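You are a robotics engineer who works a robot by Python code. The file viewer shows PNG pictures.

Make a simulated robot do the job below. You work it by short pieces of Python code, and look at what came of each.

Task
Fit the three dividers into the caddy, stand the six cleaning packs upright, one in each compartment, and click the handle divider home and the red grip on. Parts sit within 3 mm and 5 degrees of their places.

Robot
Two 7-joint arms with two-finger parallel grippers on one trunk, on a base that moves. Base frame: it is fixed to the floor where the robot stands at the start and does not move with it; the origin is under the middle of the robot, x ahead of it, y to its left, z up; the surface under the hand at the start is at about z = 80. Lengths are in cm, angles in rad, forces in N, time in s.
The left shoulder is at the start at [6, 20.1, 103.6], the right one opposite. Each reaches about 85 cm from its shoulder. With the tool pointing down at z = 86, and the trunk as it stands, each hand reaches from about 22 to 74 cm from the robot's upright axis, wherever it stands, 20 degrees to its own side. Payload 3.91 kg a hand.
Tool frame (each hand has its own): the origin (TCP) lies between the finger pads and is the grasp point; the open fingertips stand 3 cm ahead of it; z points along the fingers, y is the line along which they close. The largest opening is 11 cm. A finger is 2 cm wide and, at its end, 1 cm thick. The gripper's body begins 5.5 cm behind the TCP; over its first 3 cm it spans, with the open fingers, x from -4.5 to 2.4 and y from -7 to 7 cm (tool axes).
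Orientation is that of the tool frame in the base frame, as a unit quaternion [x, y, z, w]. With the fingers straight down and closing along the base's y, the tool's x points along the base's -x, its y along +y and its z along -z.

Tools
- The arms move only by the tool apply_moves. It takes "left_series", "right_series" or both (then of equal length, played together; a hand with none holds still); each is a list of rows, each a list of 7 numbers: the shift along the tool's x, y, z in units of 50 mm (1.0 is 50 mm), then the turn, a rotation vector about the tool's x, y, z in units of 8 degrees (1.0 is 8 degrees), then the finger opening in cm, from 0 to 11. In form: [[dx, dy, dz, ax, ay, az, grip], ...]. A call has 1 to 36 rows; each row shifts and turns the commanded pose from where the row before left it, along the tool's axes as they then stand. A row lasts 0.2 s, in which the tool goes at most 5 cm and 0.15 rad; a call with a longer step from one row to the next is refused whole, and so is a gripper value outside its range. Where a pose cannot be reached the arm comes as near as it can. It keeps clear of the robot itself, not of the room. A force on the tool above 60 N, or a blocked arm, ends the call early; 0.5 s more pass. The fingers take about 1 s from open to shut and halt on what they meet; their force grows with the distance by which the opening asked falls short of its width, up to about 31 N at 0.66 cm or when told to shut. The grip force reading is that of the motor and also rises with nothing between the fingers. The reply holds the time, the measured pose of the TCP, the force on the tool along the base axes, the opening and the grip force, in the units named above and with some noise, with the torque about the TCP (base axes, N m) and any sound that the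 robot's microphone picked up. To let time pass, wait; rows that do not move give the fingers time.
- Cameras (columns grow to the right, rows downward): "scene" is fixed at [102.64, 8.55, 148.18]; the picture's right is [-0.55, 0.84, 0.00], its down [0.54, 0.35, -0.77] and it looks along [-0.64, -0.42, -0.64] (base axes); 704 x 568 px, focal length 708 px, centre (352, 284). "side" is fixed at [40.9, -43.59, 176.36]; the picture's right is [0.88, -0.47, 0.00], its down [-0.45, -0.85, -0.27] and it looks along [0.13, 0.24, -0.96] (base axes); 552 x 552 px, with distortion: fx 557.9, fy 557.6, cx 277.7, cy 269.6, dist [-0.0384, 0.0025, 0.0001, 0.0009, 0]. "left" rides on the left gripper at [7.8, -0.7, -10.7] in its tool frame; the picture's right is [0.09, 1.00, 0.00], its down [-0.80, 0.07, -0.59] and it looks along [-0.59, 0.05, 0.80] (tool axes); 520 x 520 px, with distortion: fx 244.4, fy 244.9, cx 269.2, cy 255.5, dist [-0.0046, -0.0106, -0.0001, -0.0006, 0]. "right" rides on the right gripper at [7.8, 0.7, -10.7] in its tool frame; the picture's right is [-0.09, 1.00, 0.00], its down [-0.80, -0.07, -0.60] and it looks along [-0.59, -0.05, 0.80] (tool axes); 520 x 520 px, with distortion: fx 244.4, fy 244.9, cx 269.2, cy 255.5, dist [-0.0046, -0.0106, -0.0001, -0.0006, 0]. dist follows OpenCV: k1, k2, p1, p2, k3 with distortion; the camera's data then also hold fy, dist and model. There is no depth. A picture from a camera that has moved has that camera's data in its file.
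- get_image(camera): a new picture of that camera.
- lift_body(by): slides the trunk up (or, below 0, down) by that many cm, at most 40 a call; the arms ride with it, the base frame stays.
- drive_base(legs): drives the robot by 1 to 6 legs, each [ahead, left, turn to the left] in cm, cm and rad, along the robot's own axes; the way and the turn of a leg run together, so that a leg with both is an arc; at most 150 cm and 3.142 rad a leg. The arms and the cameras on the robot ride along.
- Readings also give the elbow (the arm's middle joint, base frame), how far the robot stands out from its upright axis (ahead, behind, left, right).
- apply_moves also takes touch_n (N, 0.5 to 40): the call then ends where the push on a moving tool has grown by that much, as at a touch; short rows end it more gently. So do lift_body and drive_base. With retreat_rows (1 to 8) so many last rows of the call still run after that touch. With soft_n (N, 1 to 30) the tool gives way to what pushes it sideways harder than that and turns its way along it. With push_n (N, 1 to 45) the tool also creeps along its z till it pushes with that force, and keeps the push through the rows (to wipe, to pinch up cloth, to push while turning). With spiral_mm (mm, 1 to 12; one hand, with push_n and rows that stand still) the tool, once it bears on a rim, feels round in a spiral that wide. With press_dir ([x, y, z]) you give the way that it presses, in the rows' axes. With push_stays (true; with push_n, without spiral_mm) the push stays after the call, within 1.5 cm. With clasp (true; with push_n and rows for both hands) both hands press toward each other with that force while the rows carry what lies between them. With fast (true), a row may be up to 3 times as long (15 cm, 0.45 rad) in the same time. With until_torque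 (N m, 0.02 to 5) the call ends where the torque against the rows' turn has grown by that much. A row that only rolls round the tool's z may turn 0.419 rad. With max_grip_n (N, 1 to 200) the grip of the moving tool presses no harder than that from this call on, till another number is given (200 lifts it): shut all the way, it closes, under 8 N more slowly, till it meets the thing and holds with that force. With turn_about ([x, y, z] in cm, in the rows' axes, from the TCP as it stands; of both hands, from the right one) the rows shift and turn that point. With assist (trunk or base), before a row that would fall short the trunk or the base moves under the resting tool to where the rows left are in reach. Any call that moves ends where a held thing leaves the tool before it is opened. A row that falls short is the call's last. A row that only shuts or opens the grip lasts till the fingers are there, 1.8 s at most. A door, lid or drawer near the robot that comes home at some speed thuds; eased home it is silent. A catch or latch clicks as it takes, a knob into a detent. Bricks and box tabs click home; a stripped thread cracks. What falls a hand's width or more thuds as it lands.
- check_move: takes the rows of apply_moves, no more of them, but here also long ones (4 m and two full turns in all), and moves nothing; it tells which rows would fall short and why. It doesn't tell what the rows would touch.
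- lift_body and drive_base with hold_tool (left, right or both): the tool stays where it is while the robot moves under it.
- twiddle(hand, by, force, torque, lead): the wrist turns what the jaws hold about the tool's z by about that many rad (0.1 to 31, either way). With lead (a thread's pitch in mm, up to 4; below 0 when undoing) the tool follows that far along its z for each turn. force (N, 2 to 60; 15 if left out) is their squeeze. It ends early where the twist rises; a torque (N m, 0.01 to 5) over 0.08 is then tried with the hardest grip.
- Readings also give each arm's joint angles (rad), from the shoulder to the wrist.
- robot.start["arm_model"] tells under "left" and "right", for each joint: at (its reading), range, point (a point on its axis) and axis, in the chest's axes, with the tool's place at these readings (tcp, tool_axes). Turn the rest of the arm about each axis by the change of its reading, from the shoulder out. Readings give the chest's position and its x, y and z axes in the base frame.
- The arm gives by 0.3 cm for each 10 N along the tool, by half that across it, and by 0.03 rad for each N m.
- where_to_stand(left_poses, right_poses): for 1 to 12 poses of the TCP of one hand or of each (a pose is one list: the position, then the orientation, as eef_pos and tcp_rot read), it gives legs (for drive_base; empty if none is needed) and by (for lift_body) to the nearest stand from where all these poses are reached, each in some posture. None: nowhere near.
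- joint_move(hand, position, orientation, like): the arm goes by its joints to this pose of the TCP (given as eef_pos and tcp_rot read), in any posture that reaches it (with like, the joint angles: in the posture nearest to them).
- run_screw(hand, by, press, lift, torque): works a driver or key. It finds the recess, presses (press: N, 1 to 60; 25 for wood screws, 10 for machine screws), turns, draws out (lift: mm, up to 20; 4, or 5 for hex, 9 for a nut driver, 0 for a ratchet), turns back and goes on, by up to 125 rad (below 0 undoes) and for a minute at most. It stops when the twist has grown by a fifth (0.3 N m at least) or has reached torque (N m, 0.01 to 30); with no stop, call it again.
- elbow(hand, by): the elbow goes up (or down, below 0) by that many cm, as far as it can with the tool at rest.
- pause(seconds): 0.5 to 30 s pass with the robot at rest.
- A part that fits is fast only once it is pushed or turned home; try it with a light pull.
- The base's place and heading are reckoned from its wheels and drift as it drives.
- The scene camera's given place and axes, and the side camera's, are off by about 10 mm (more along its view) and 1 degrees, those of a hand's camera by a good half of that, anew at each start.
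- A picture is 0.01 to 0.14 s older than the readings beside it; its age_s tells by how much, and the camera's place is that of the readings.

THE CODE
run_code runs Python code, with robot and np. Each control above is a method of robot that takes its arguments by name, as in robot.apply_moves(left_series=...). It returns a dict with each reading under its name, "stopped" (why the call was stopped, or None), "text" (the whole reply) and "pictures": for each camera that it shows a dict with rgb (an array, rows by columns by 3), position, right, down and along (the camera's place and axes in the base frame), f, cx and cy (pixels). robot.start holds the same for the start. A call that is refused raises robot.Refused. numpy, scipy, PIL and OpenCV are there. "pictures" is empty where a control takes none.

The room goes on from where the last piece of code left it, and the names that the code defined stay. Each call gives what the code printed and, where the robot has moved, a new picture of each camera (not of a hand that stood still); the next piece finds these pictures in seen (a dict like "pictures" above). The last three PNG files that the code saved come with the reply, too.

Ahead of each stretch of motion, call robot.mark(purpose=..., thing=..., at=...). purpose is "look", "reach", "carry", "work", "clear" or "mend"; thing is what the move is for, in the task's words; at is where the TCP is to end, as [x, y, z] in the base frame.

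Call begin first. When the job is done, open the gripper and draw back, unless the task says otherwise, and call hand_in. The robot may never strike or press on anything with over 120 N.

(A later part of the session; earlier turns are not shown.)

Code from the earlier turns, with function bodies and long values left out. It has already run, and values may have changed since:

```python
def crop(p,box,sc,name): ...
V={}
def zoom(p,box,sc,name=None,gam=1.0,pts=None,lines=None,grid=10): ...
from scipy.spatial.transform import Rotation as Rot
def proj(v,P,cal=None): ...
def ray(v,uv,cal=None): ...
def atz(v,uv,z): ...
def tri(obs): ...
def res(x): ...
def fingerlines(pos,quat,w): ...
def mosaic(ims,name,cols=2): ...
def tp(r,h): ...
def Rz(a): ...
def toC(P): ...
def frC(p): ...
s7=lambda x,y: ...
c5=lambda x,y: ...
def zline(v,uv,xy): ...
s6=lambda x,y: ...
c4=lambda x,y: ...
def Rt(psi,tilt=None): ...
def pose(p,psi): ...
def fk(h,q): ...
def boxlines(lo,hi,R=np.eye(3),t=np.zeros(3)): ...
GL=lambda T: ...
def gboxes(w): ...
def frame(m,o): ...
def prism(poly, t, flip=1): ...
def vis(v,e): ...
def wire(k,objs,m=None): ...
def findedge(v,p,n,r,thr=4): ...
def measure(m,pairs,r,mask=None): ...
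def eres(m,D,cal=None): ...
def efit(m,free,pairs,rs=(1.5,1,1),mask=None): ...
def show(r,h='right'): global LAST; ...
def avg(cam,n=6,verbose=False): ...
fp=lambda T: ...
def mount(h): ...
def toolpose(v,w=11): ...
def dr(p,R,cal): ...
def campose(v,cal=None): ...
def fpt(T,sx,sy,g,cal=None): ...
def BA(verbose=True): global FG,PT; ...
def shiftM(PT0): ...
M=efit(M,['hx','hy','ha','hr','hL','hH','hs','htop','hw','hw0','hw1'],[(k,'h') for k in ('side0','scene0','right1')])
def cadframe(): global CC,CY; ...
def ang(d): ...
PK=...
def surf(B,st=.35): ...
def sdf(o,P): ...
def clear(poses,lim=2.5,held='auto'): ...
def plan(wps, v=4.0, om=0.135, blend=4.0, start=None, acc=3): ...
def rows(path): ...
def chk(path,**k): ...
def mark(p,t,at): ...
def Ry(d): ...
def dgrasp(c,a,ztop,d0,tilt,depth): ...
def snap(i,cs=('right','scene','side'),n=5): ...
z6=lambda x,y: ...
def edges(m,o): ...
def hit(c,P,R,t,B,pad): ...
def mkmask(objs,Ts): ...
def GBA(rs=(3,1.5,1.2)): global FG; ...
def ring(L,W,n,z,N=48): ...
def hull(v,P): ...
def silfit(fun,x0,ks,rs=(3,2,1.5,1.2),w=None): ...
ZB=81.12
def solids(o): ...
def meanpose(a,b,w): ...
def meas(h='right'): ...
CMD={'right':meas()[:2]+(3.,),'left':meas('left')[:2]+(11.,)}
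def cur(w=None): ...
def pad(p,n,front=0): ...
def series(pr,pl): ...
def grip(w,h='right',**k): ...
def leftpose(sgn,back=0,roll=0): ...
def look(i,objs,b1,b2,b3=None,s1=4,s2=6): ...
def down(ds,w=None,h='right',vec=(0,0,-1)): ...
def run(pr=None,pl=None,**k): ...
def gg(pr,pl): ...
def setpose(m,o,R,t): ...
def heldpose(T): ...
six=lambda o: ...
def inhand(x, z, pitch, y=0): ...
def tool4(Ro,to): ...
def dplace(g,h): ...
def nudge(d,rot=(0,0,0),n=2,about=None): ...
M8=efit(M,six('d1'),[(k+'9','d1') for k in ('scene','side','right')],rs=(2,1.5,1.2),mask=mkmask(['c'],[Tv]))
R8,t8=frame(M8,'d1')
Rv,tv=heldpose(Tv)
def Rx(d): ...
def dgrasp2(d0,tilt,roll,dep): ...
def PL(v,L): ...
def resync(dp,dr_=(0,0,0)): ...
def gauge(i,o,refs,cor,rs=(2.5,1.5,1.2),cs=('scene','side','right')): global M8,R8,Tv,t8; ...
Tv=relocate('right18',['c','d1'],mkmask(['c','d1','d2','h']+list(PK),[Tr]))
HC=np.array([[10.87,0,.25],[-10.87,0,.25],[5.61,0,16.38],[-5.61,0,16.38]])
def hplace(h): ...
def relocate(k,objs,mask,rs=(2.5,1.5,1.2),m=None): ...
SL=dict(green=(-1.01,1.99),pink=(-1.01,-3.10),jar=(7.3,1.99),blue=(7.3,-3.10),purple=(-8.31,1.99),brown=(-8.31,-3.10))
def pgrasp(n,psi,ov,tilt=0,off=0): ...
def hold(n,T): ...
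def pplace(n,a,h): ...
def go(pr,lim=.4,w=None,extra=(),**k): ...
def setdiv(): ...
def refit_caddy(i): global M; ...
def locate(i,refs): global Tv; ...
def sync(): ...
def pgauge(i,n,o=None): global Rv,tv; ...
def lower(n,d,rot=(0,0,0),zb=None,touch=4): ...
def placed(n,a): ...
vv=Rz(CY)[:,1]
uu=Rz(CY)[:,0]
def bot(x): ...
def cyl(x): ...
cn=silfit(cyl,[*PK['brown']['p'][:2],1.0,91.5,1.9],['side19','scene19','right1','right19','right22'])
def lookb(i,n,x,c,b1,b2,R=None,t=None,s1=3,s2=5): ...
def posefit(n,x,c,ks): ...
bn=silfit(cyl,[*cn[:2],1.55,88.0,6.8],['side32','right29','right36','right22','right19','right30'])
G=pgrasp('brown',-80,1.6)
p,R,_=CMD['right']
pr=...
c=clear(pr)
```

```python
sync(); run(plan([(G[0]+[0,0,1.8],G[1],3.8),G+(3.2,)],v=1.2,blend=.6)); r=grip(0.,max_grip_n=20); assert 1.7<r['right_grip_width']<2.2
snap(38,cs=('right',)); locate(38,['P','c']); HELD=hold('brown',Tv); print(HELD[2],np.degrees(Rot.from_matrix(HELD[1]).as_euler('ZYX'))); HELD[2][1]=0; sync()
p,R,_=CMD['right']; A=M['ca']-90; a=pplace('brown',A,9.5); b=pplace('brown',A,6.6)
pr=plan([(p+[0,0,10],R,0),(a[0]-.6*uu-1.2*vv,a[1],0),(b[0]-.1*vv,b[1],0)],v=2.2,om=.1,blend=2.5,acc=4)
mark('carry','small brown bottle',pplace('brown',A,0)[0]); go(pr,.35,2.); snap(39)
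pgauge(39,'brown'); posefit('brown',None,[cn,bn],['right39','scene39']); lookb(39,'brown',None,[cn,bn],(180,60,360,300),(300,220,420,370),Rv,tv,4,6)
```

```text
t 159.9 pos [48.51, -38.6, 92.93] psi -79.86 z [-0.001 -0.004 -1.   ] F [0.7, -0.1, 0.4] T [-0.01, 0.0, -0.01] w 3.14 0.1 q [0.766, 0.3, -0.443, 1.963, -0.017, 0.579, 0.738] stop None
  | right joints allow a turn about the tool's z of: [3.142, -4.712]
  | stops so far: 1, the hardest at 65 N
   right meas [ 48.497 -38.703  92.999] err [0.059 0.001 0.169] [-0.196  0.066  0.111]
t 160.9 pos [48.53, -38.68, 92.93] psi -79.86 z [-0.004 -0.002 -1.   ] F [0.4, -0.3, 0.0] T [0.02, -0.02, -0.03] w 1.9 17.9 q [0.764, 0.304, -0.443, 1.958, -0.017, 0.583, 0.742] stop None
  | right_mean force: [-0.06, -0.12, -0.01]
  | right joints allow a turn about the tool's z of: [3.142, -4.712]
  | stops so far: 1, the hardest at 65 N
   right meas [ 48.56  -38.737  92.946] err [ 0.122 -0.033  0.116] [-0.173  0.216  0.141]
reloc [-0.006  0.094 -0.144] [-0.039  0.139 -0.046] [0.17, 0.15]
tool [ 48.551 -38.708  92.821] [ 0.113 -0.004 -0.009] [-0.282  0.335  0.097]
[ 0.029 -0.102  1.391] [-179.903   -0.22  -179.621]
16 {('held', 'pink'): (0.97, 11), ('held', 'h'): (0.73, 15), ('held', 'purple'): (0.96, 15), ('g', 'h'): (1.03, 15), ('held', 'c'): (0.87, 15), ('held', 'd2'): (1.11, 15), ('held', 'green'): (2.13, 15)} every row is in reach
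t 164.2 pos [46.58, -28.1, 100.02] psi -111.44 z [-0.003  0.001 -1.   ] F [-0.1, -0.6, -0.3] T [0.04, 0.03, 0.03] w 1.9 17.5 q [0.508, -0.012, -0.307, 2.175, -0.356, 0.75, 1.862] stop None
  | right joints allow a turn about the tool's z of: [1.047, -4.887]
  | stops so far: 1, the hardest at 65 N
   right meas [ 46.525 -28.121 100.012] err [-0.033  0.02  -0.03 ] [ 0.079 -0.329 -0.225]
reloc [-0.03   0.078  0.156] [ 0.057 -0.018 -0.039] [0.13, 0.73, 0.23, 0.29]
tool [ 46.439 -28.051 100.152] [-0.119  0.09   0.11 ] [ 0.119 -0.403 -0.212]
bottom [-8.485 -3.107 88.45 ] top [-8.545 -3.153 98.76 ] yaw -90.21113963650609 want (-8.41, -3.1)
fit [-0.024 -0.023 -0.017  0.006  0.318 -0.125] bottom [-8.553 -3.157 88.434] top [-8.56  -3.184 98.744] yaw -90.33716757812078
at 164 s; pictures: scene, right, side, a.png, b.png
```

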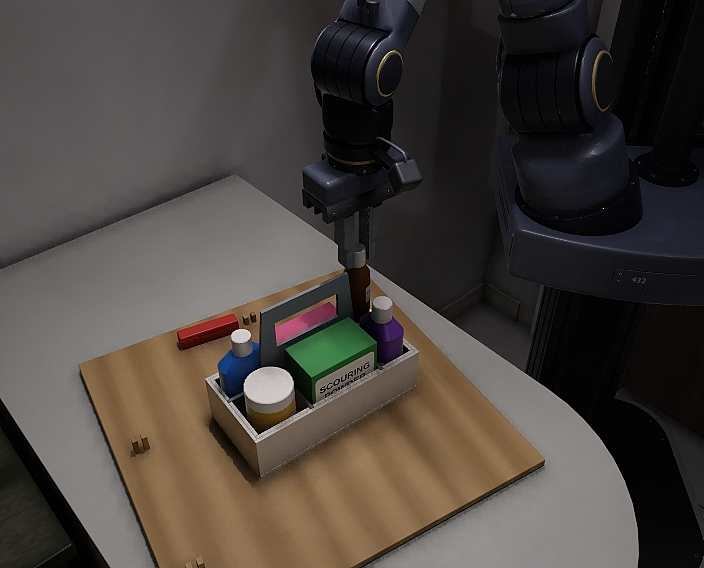

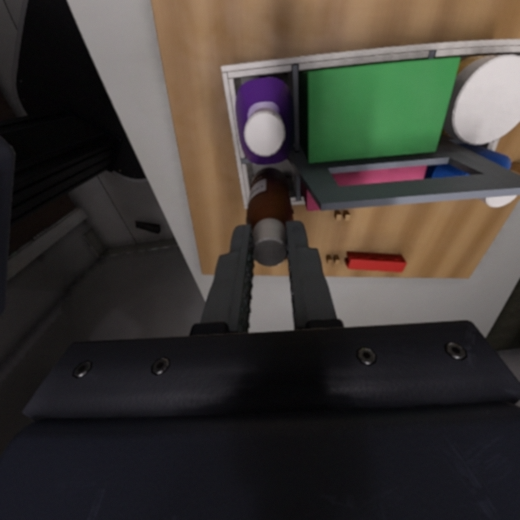

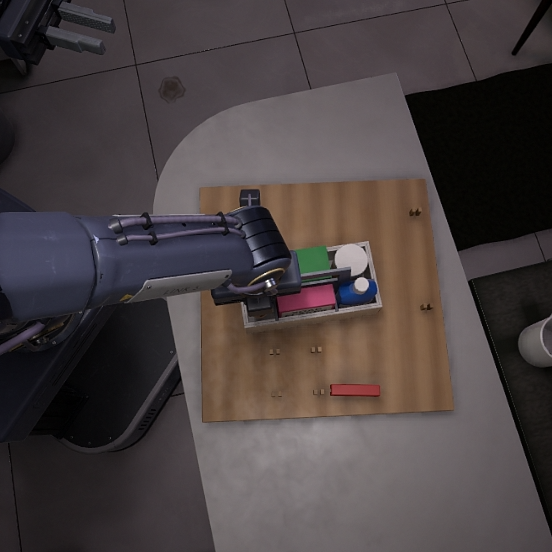

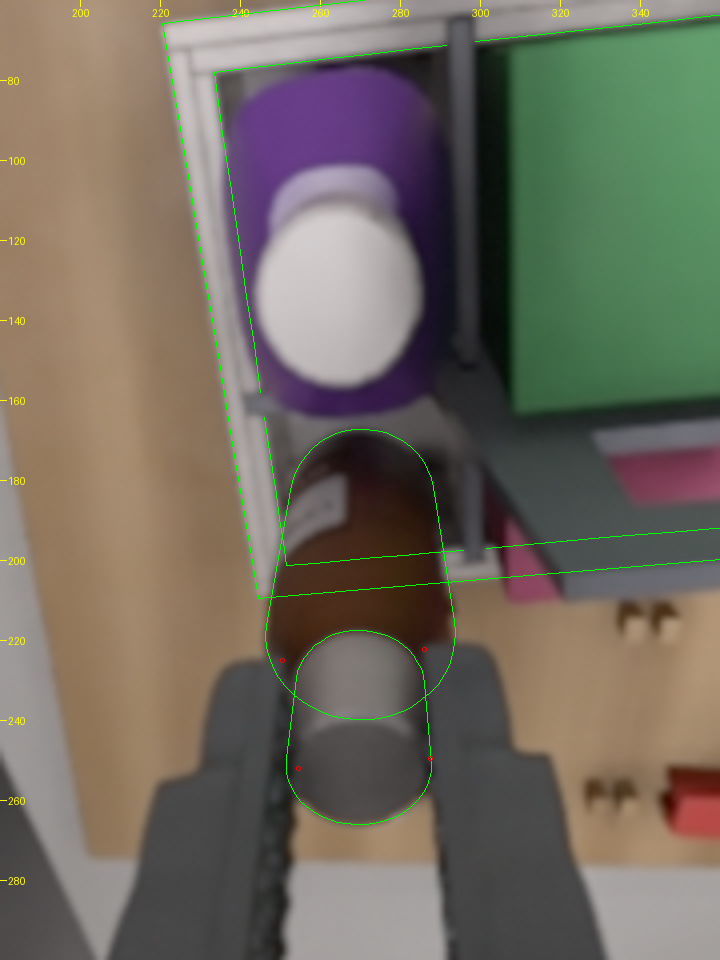

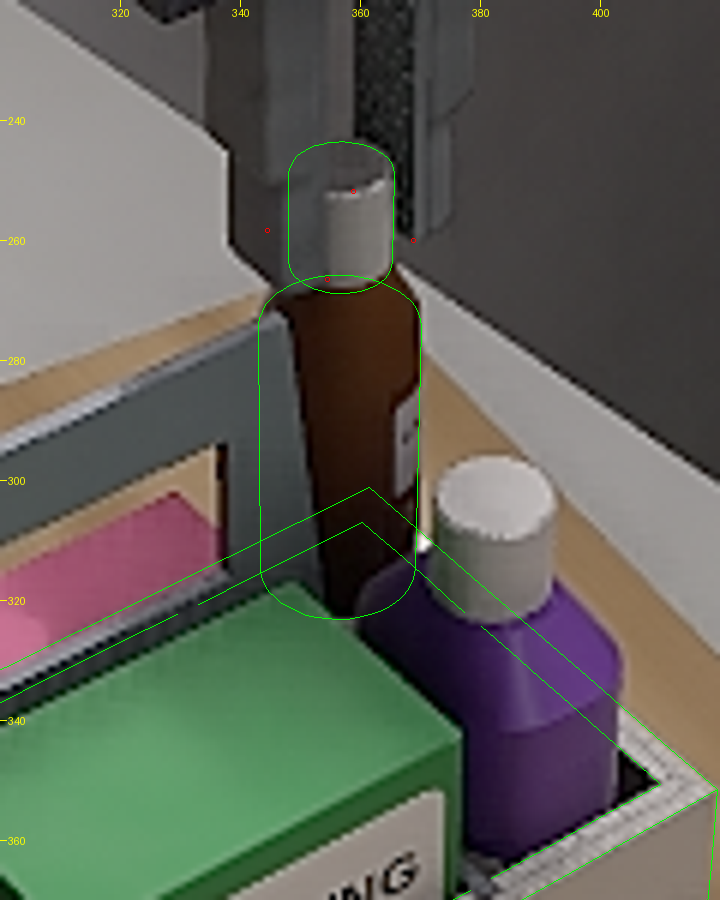

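```python
sync(); r=lower('brown',(.14,.03),(0,.2,0),touch=3)
M['rz']=ZB; M['rH']=2.0; M['rW']=.9
def gm(k,o,p,P): return mkmask(['c','h'],[toolpose(V[k],V[k].get('w',11))] if k[0]=='r' else [])(k,o,p,P)
M.update(efit(M,['rx','ry','ra','rL','rW','rH'],[(k,'r') for k in ('scene39','side39','right34','right36','right39','right31')],rs=(3,2,1.5,1.2),mask=gm))
M1=efit(M,six('h'),[(k,'h') for k in ('scene37','side35','right28','right25','right36','right39','right31','right34')],rs=(3,2,1.5),mask=gm)
R1,t1=frame(M1,'h'); print(toC(HC@R1.T+t1))
mosaic([zoom(V[k],b,s,gam=.6,lines=wire(k,['r']) if f else None) for f in (1,0) for k,b,s in [('scene39',(170,305,250,355),6),('right34',(40,0,130,115),4),('right36',(130,170,200,245),6)]],'a.png',3)
mosaic([zoom(V['right22'],(95,185,150,255),8,gam=.5),zoom(V['right19'],(125,165,170,225),9,gam=.5)],'b.png')
```

```text
t 168.8 pos [46.88, -28.15, 93.47] psi -111.35 z [-0.001  0.002 -1.   ] F [0.1, 1.2, -0.8] T [-0.05, 0.04, 0.0] w 1.9 17.7 q [0.564, 0.199, -0.342, 2.21, -0.323, 0.492, 1.819] stop stopped in row 20 (right hand): the force on the tool changed by as much as was asked; the commanded pose now lies on the row's line, as far along as the tool got
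  | right joints allow a turn about the tool's z of: [2.443, -5.585]
  | stops so far: 1, the hardest at 65 N
  | stopped in row 20 (right hand): the force on the tool changed by as much as was asked; the commanded pose now lies on the row's line, as far along as the tool got
   right meas [ 46.814 -28.184  93.443] err [ 0.17  -0.075 -0.001] [-0.073 -0.21   0.052]
travel 6.666310547934714 expected 6.710401841190304
{'rx': 53.841, 'ry': -46.791, 'ra': -30.881, 'rL': 3.986, 'rW': 0.868, 'rH': 1.972}
[('scene39', 'r', 56, 0.16), ('side39', 'r', 42, 0.3), ('right34', 'r', 95, 0.08), ('right36', 'r', 60, 0.17), ('right39', 'r', 50, 0.17), ('right31', 'r', 43, 0.15)]
{'hx': 55.16, 'hy': -29.158, 'hz': 81.582, 'ha': -21.31, 'hp': 0.07, 'hr': 0.178}
[('scene37', 'h', 180, 0.26), ('side35', 'h', 113, 0.28), ('right28', 'h', 254, 0.49), ('right25', 'h', 113, 0.64), ('right36', 'h', 235, 0.26), ('right39', 'h', 236, 0.35), ('right31', 'h', 176, 0.36), ('right34', 'h', 236, 0.41)]
[[ 10.855  -1.061  81.818]
 [-10.885  -1.043  81.845]
 [  5.614  -1.106  97.955]
 [ -5.606  -1.097  97.969]]
at 169 s; pictures: scene, right, left, side, a.png, b.png
```

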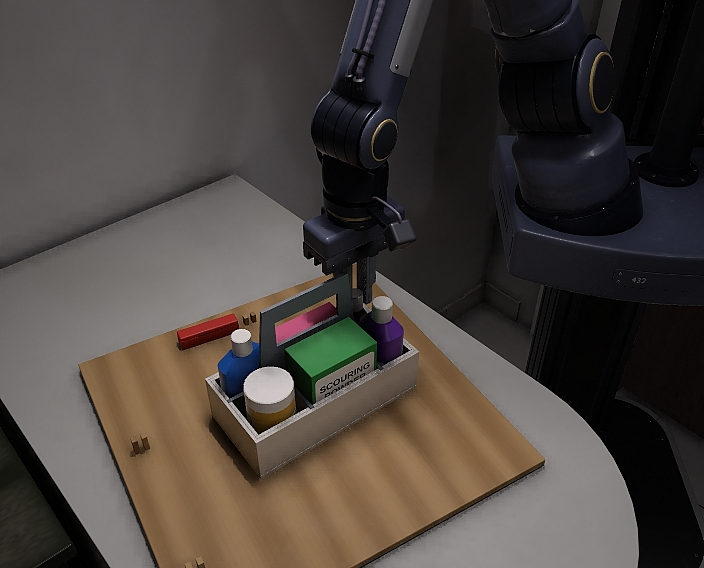

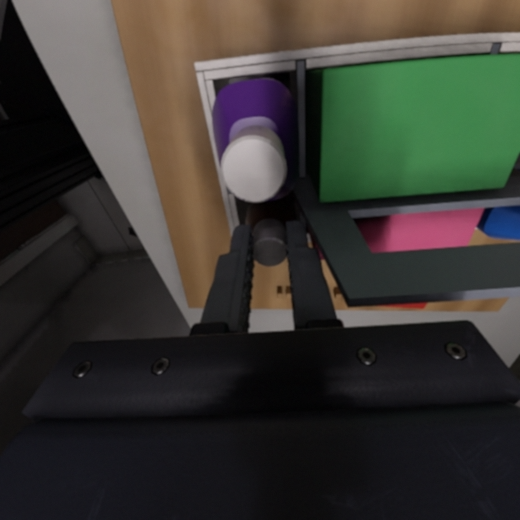

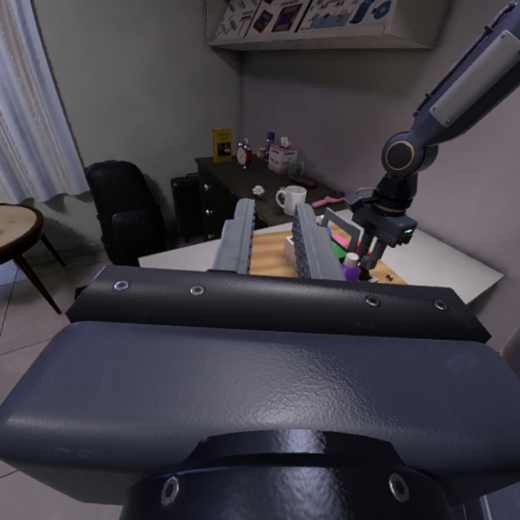

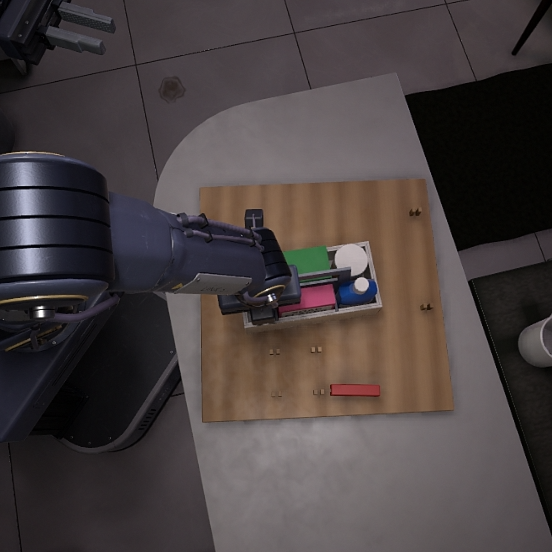

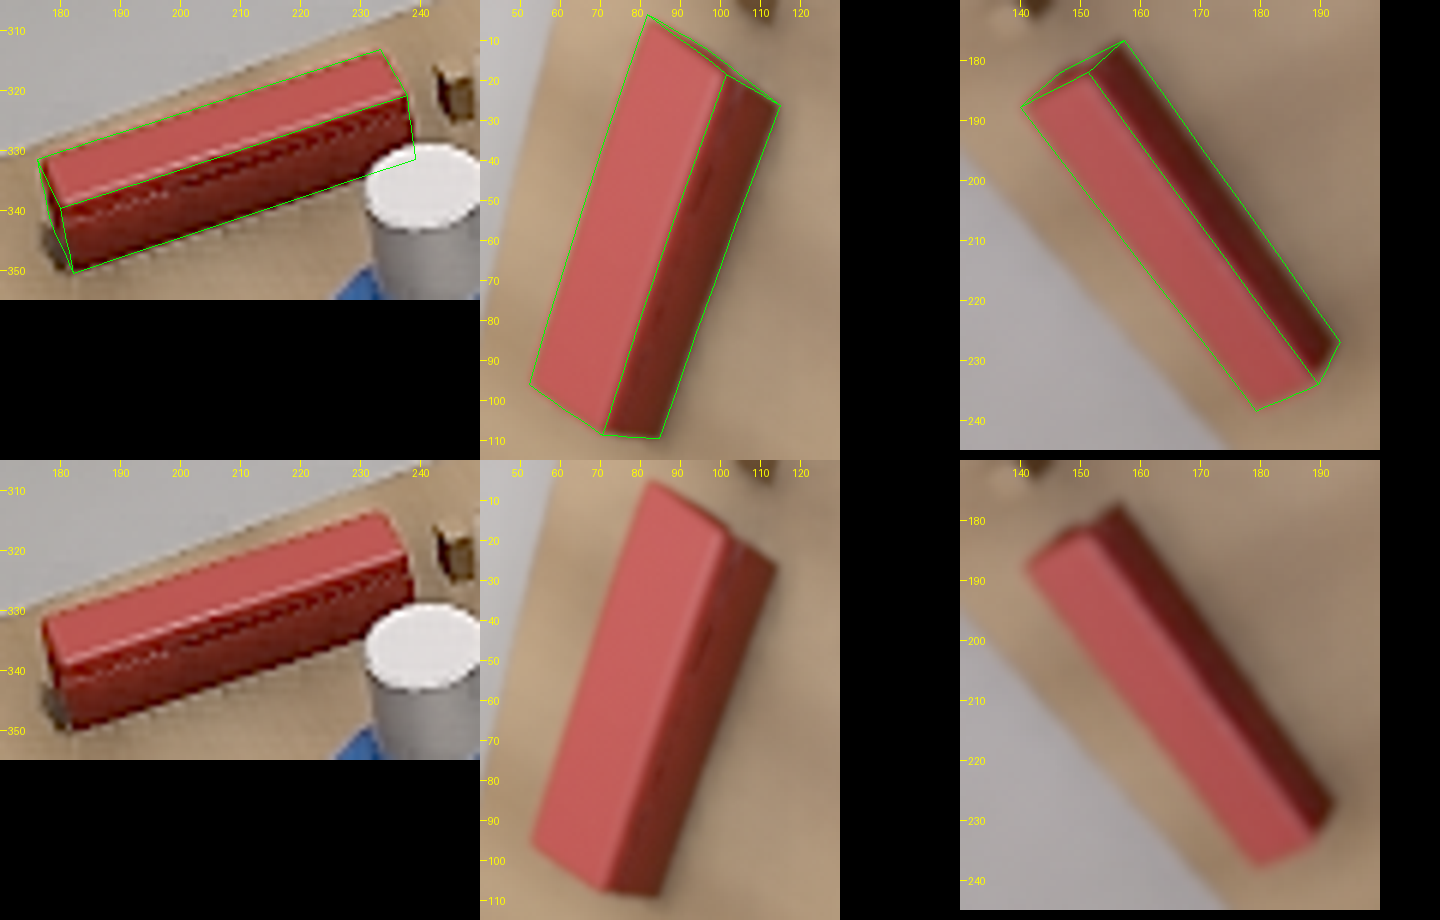

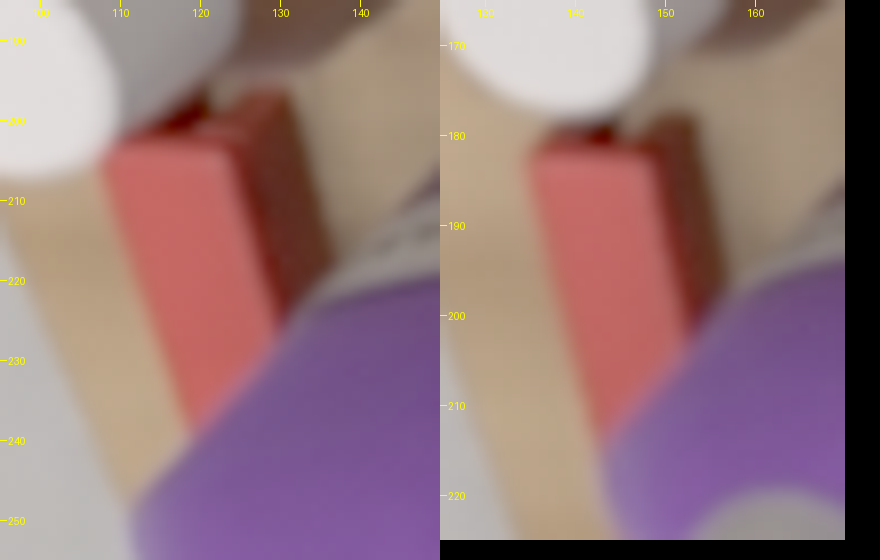

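```python
placed('brown',M['ca']-90); HELD=None
Rr,tr=frame(M,'r'); G=(np.r_[tr[:2],84.38],Rt(M['ra']))
p,R,_=CMD['right']
pr=plan([(p+[0,0,6.5],R,2.7),(G[0]+[0,1,13.5],G[1],3.8),(G[0]+[0,0,3],G[1],3.8)],start=(p,R,2.6),v=2.8,om=.125,blend=2.2,acc=4)
c=clear(pr); print(c); assert c[('g','h')][0]>.5
mark('clear','small brown bottle',p+[0,0,6]); grip(2.6)
mark('reach','red grip',G[0]); go(pr,.05); snap(40)
refit_caddy(40); locate(40,['c','r'])
look(40,['c','r'],(150,100,450,340),(150,250,290,370))
zoom(V['right40'],(235,130,300,200),12,'c.png',gam=.5)
```

```text
{('g', 'h'): (0.76, 0), ('g', 'green'): (1.57, 1), ('g', 'pink'): (0.46, 0), ('g', 'brown'): (0.19, 0), ('g', 'purple'): (1.48, 1), ('g', 'r'): (1.63, 21)}
t 169.5 pos [46.86, -28.15, 93.44] psi -111.35 z [-0.002 -0.001 -1.   ] F [-0.8, -0.2, -0.3] T [-0.01, -0.04, 0.0] w 2.61 0.0 q [0.564, 0.201, -0.342, 2.21, -0.323, 0.492, 1.82] stop None
  | right_mean force: [0.0, 0.27, -0.37]
  | right joints allow a turn about the tool's z of: [2.443, -5.585]
  | stops so far: 1, the hardest at 65 N
   right meas [ 46.799 -28.185  93.415] err [ 0.155 -0.075 -0.028] [-0.155 -0.162  0.058]
22 {('g', 'h'): (0.76, 0), ('g', 'green'): (1.57, 1), ('g', 'pink'): (0.46, 0), ('g', 'brown'): (0.19, 0), ('g', 'purple'): (1.48, 1), ('g', 'r'): (1.63, 21)} every row is in reach
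t 174.1 pos [53.99, -47.04, 87.32] psi -30.74 z [-0.002  0.001 -1.   ] F [0.4, 0.0, 0.4] T [-0.02, -0.01, 0.03] w 3.59 0.1 q [1.063, 0.581, -0.239, 1.58, 0.03, 0.66, -0.223] stop None
  | right joints allow a turn about the tool's z of: [3.84, -3.491]
  | stops so far: 1, the hardest at 65 N
   right meas [ 53.978 -47.045  87.345] err [ 0.137 -0.255 -0.035] [0.003 0.111 0.078]
{'cx': 55.554, 'cy': -28.186, 'ca': -21.243}
[('scene40', 'c', 157, 0.09), ('side40', 'c', 69, 0.14)]
reloc [-0.182  0.014 -0.023] [-0.008 -0.026  0.018] [0.08, 0.43]
tool [ 53.79  -47.036  87.35 ] [-0.051 -0.246 -0.03 ] [-0.034  0.086  0.034]
at 174 s; pictures: scene, right, left, side, a.png, b.png, c.png
```

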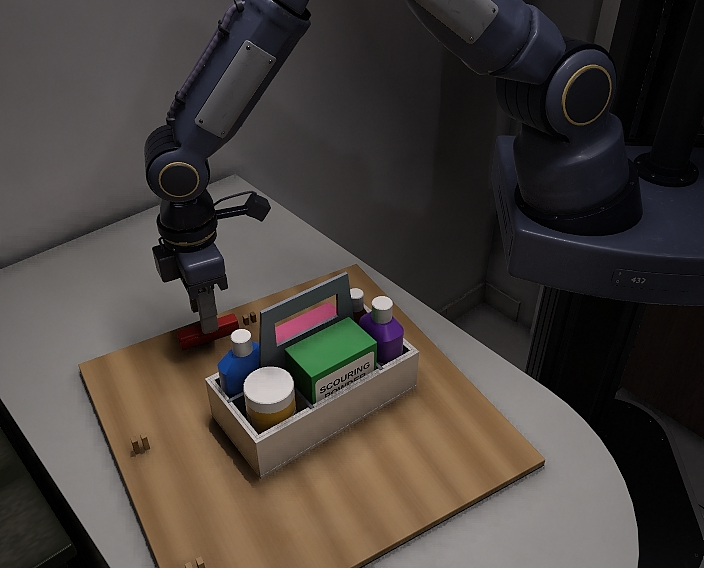

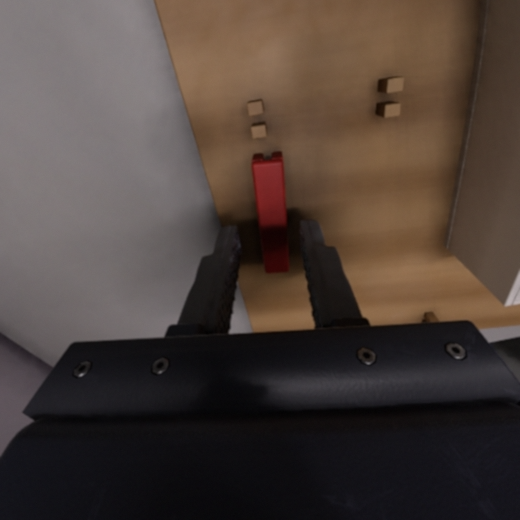

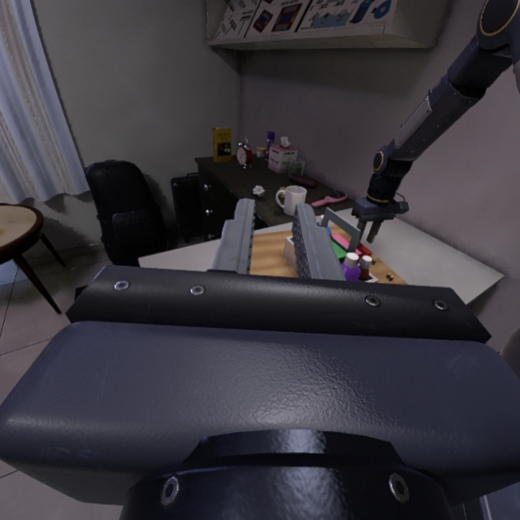

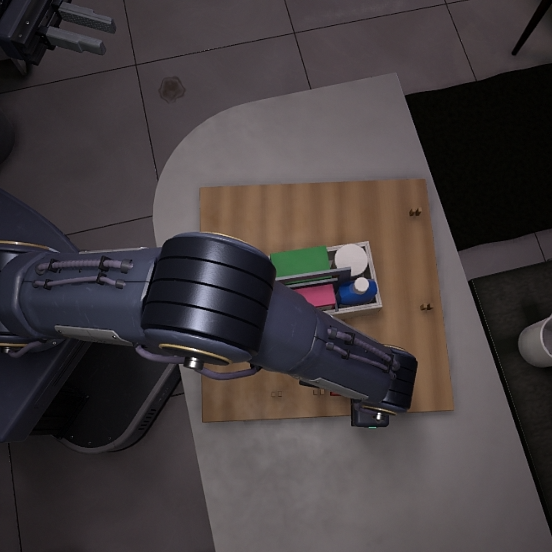

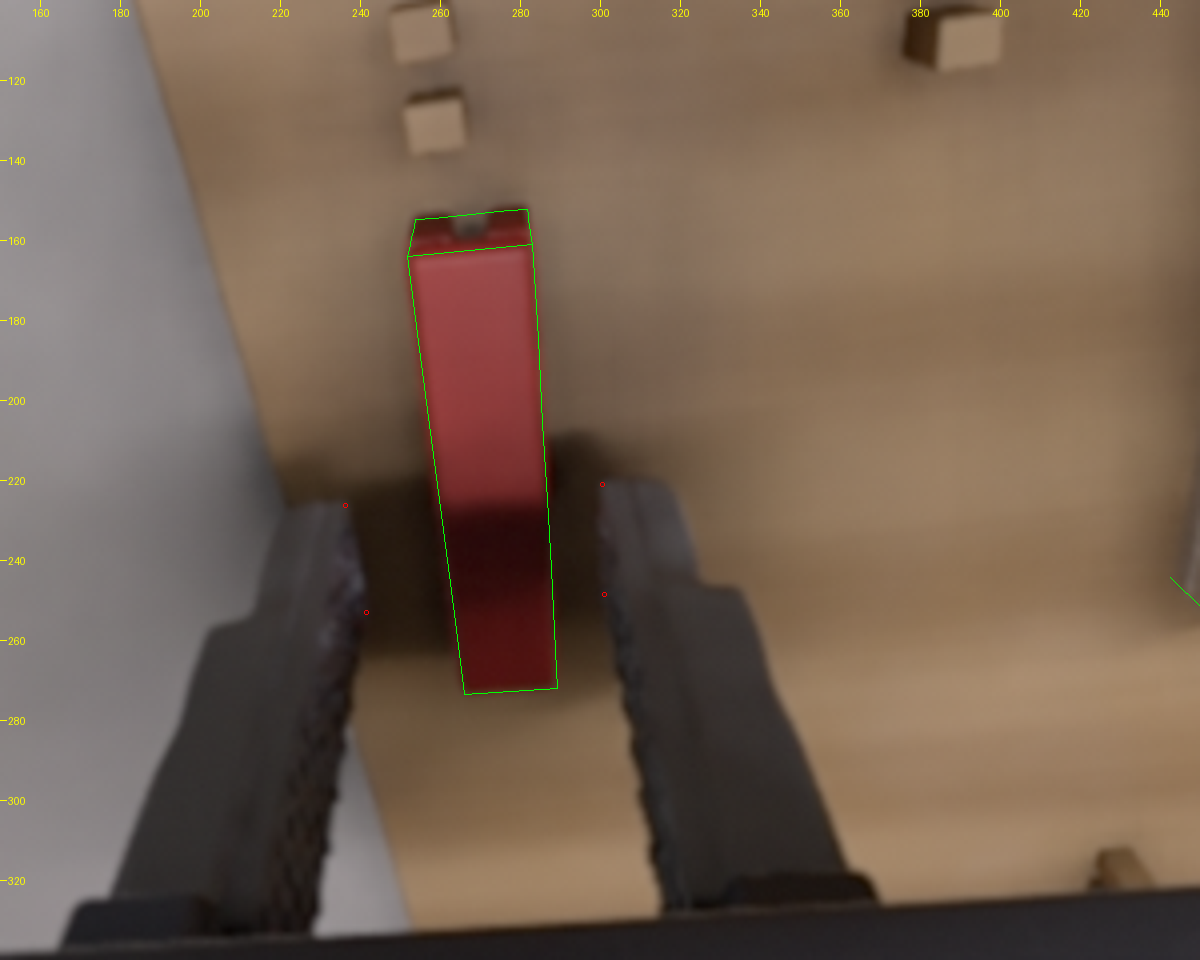

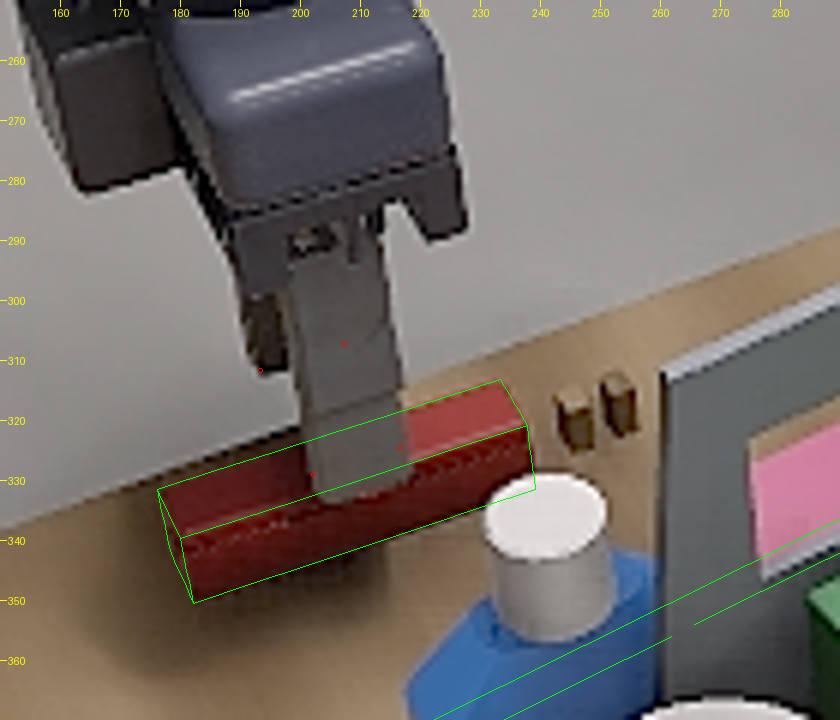

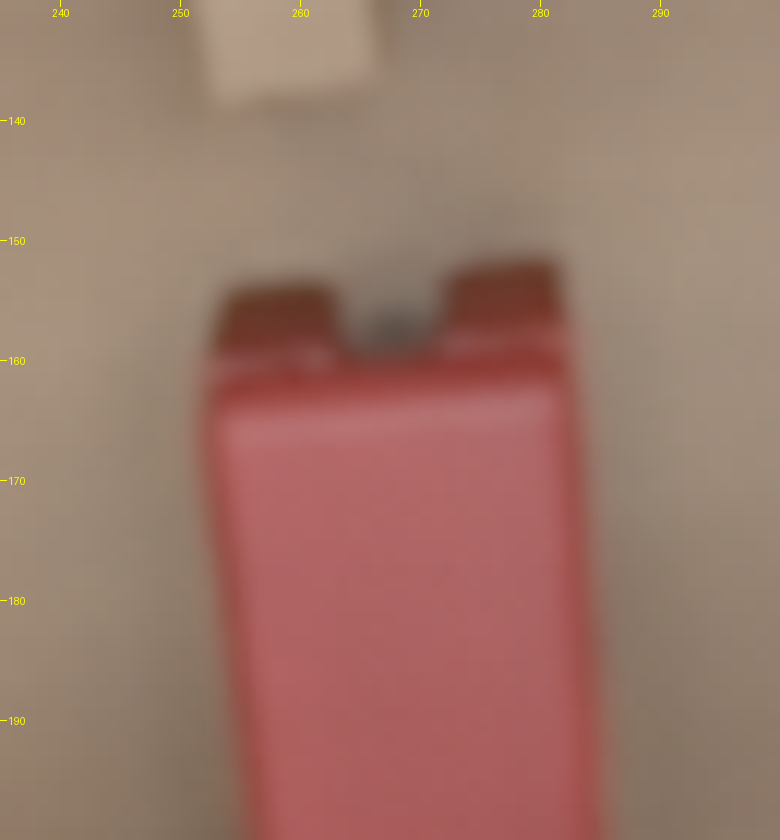

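```python
sync(); run(plan([(G[0]+[0,0,1.8],G[1],3.6),G+(3.,)],v=1.1,blend=.6)); r=grip(0.,max_grip_n=200); assert 1.4<r['right_grip_width']<1.95
snap(41); locate(41,['c','r']); Rr,tr=frame(M,'r'); HELD=('r',Tv[1].T@Rr,Tv[1].T@(tr-Tv[0])); print(HELD[2],np.degrees(Rot.from_matrix(HELD[1]).as_euler('ZYX'))); sync()
HELD=('r',np.diag([-1.,1,-1]),HELD[2]*[1,0,1])
ZH=97.96; setpose(M,'h',Rz(CY),frC([0,-1.10,ZH-M['hH']]))
def rplace(h): return tool4(Rz(CY),frC([0,-1.10,ZH+h]))
p,R,_=CMD['right']; a=rplace(4); b=rplace(.7)
pr=plan([(p+[0,1,20],R,0),a+(0,),b+(0,)],v=2.8,om=.1,blend=4,acc=4)
mark('carry','red grip',rplace(-1.4)[0]); go(pr,.5,1.75); snap(42)
RC=np.array([[4,0,0],[-4,0,0],[0,0,2.]])
gauge(42,'r',['c','h'],RC)
M.update({k:M8[k] for k in six('r')}); look(42,['h','r'],(200,80,340,260),(240,230,380,340),(250,230,380,300),6,7)
```

```text
t 175.7 pos [54.0, -46.54, 84.37] psi -30.85 z [-0.006  0.002 -1.   ] F [0.0, 0.5, -0.1] T [-0.03, 0.0, -0.01] w 3.1 0.1 q [1.073, 0.649, -0.23, 1.573, 0.04, 0.602, -0.225] stop None
  | right joints allow a turn about the tool's z of: [4.014, -3.491]
  | stops so far: 1, the hardest at 65 N
   right meas [ 53.964 -46.625  84.395] err [0.123 0.165 0.015] [0.077 0.324 0.083]
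t 176.7 pos [53.96, -46.52, 84.38] psi -30.74 z [-0.002 -0.008 -1.   ] F [0.5, -0.4, 0.2] T [0.03, 0.04, 0.0] w 1.71 30.7 q [1.068, 0.648, -0.234, 1.581, 0.038, 0.59, -0.222] stop None
  | right_mean force: [0.02, -0.19, 0.21]
  | right joints allow a turn about the tool's z of: [4.014, -3.491]
  | stops so far: 1, the hardest at 65 N
   right meas [ 53.935 -46.588  84.374] err [ 0.095  0.203 -0.006] [-0.478  0.081  0.149]
reloc [-0.281 -0.043  0.029] [0.007 0.036 0.034] [0.05, 0.18]
tool [ 53.626 -46.693  84.391] [-0.215  0.097  0.011] [-0.506  0.075  0.192]
[-0.223  0.053  3.272] [-179.809   -0.196 -179.528]
18 {('g', 'h'): (1.18, 17), ('held', 'h'): (0.9, 17)} every row is in reach
t 180.4 pos [55.28, -29.17, 102.19] psi -21.43 z [-0.    0.01 -1.  ] F [0.4, 0.6, 0.8] T [0.02, -0.01, -0.02] w 1.71 30.9 q [0.606, 0.157, -0.166, 1.854, -0.272, 0.906, 0.253] stop None
  | right joints allow a turn about the tool's z of: [2.793, -3.316]
  | stops so far: 1, the hardest at 65 N
   right meas [ 55.371 -29.17  102.161] err [ 0.424 -0.04   0.229] [ 0.623 -0.002 -0.236]
reloc [-0.19  -0.     0.256] [0.054 0.039 0.059] [0.09, 0.55]
tool [ 55.269 -29.153 102.38 ] [ 0.321 -0.022  0.448] [ 0.716  0.028 -0.226]
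{'rx': 55.356, 'ry': -29.169, 'rz': 99.245, 'ra': -21.921, 'rp': 1.447, 'rr': -0.629}
[('scene42', 'r', 45, 0.19), ('side42', 'r', 11, 0.32), ('right42', 'r', 56, 0.15)]
[[  4.17   -1.036  99.144   4.291  -0.983  99.087]
 [ -3.827  -0.941  99.346  -3.709  -0.952  99.127]
 [  0.222  -0.967 101.244   0.301  -0.991 101.107]]
at 180 s; pictures: scene, right, left, side, a.png, b.png, c.png
```

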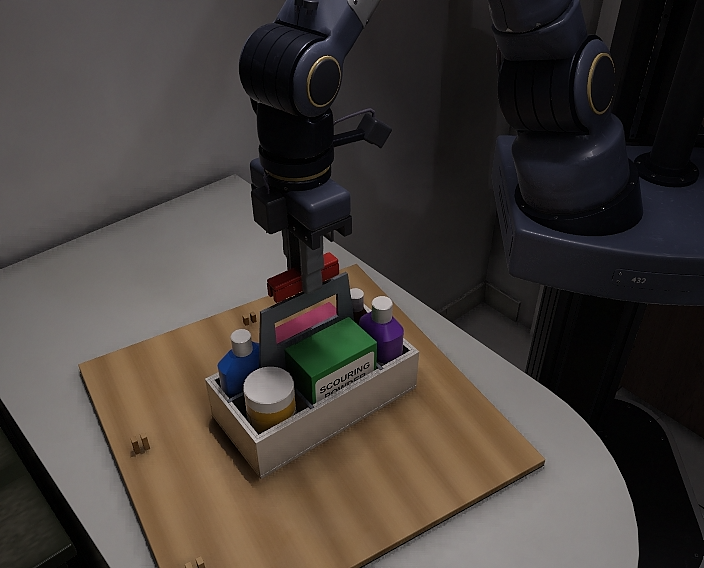

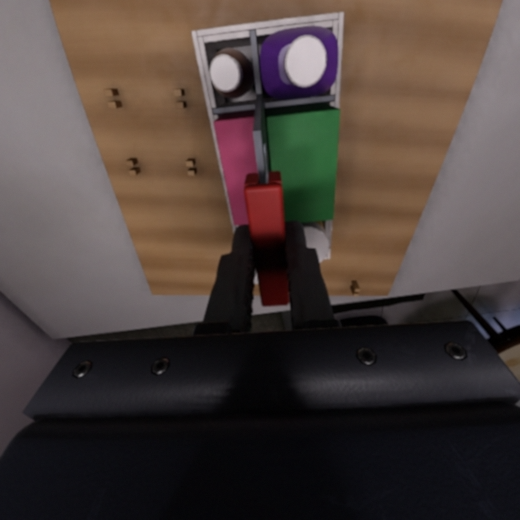

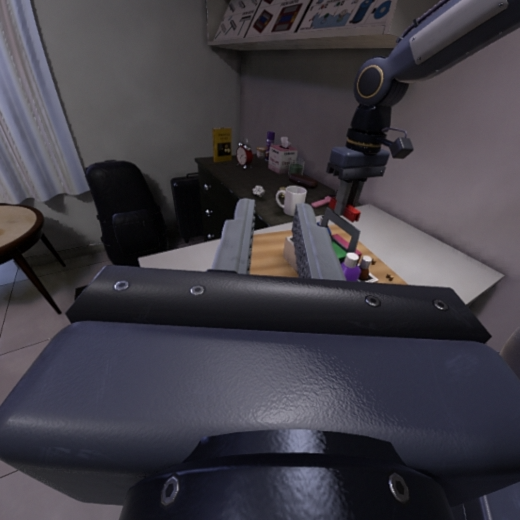

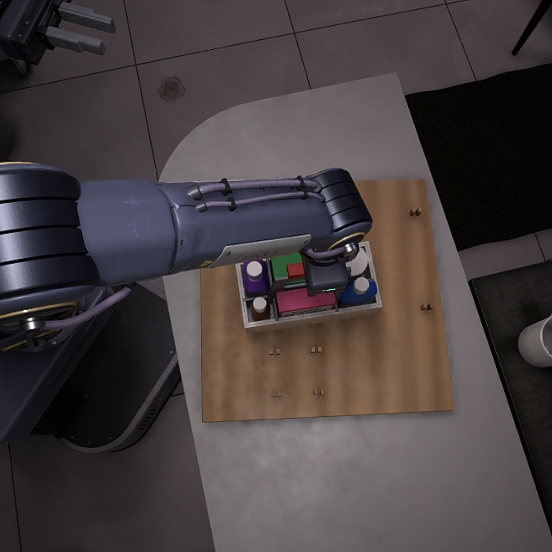

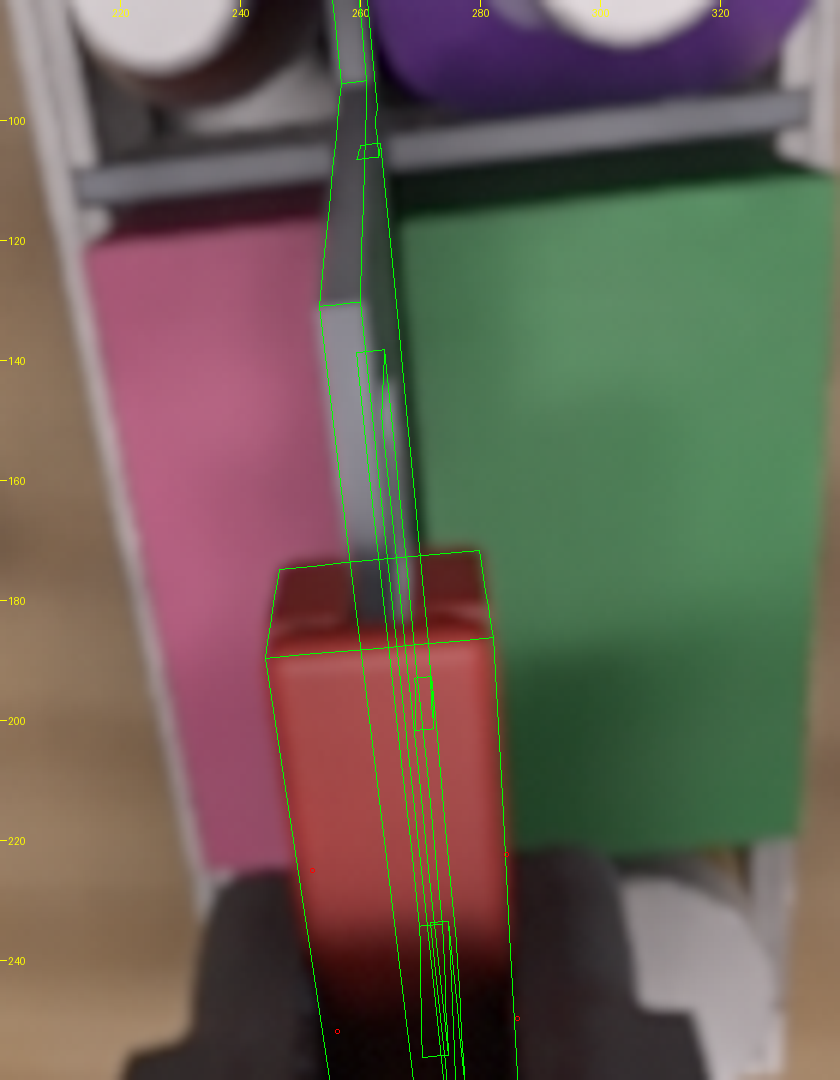

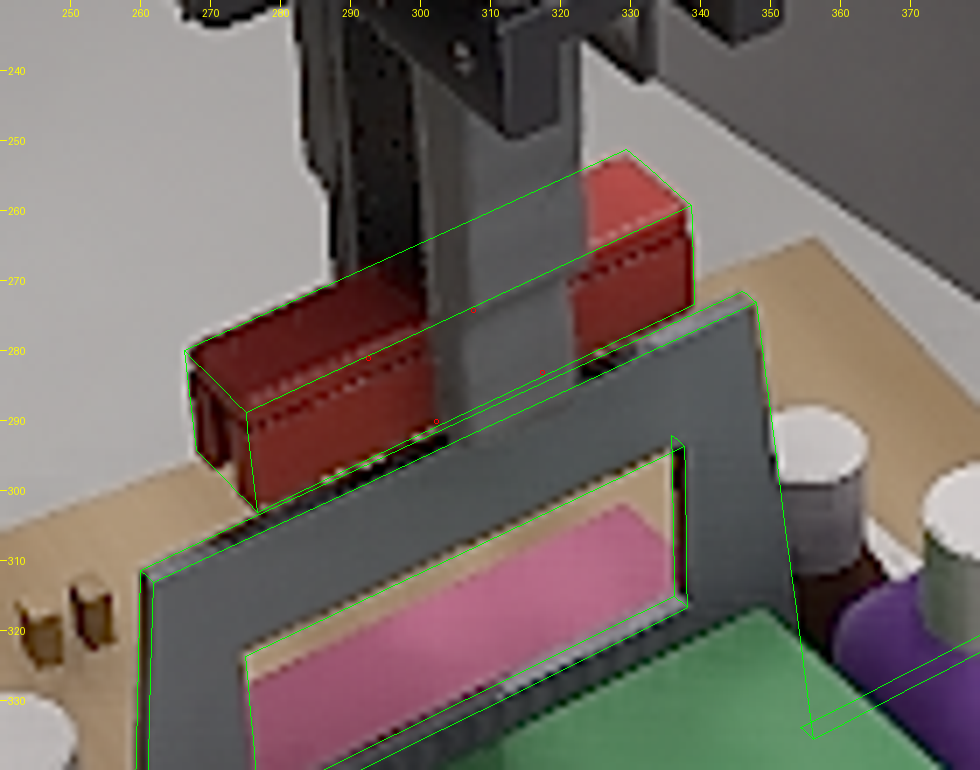

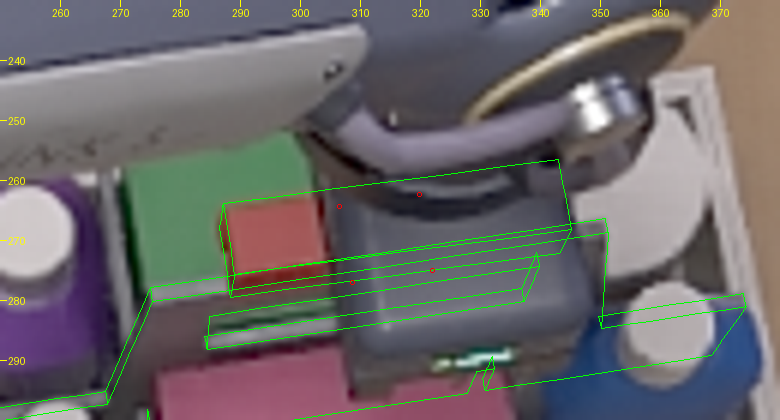

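```python
CMD['right']=(Tv[0],Tv[1],0.)
r=run(nudge([-.2,-.11,-.85],[-.6,-.4,.3],n=3,about=t8)); snap(43); gauge(43,'r',['c','h'],RC)
M.update({k:M8[k] for k in six('r')}); look(43,['h','r'],(225,110,305,230),(240,230,380,340),None,9,7)
zoom(V['right43'],(225,110,305,230),9,'c.png',gam=.6)
```

```text
t 181.4 pos [55.1, -28.99, 101.32] psi -21.32 z [ 0.007 -0.005 -1.   ] F [0.3, -0.8, 0.2] T [-0.01, -0.02, 0.0] w 1.71 31.3 q [0.602, 0.162, -0.171, 1.881, -0.295, 0.866, 0.269] stop None
  | right joints allow a turn about the tool's z of: [2.793, -3.316]
  | stops so far: 1, the hardest at 65 N
   right meas [ 55.054 -29.082 101.318] err [ 0.02   0.063 -0.211] [-0.325 -0.262 -0.179]
reloc [-0.104 -0.018  0.058] [0.131 0.045 0.211] [0.1, 0.52]
tool [ 54.909 -29.142 101.359] [-0.125  0.003 -0.17 ] [-0.198 -0.199  0.002]
{'rx': 55.013, 'ry': -29.199, 'rz': 98.233, 'ra': -21.6, 'rp': 0.895, 'rr': -1.224}
[('scene43', 'r', 45, 0.23), ('side43', 'r', 11, 0.33), ('right43', 'r', 57, 0.17)]
[[  3.862  -1.165  98.171   3.989  -1.123  98.115]
 [ -4.137  -1.115  98.296  -4.011  -1.133  98.063]
 [ -0.106  -1.098 100.232  -0.024  -1.126 100.089]]
at 181 s; pictures: scene, right, left, side, a.png, b.png, c.png
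```

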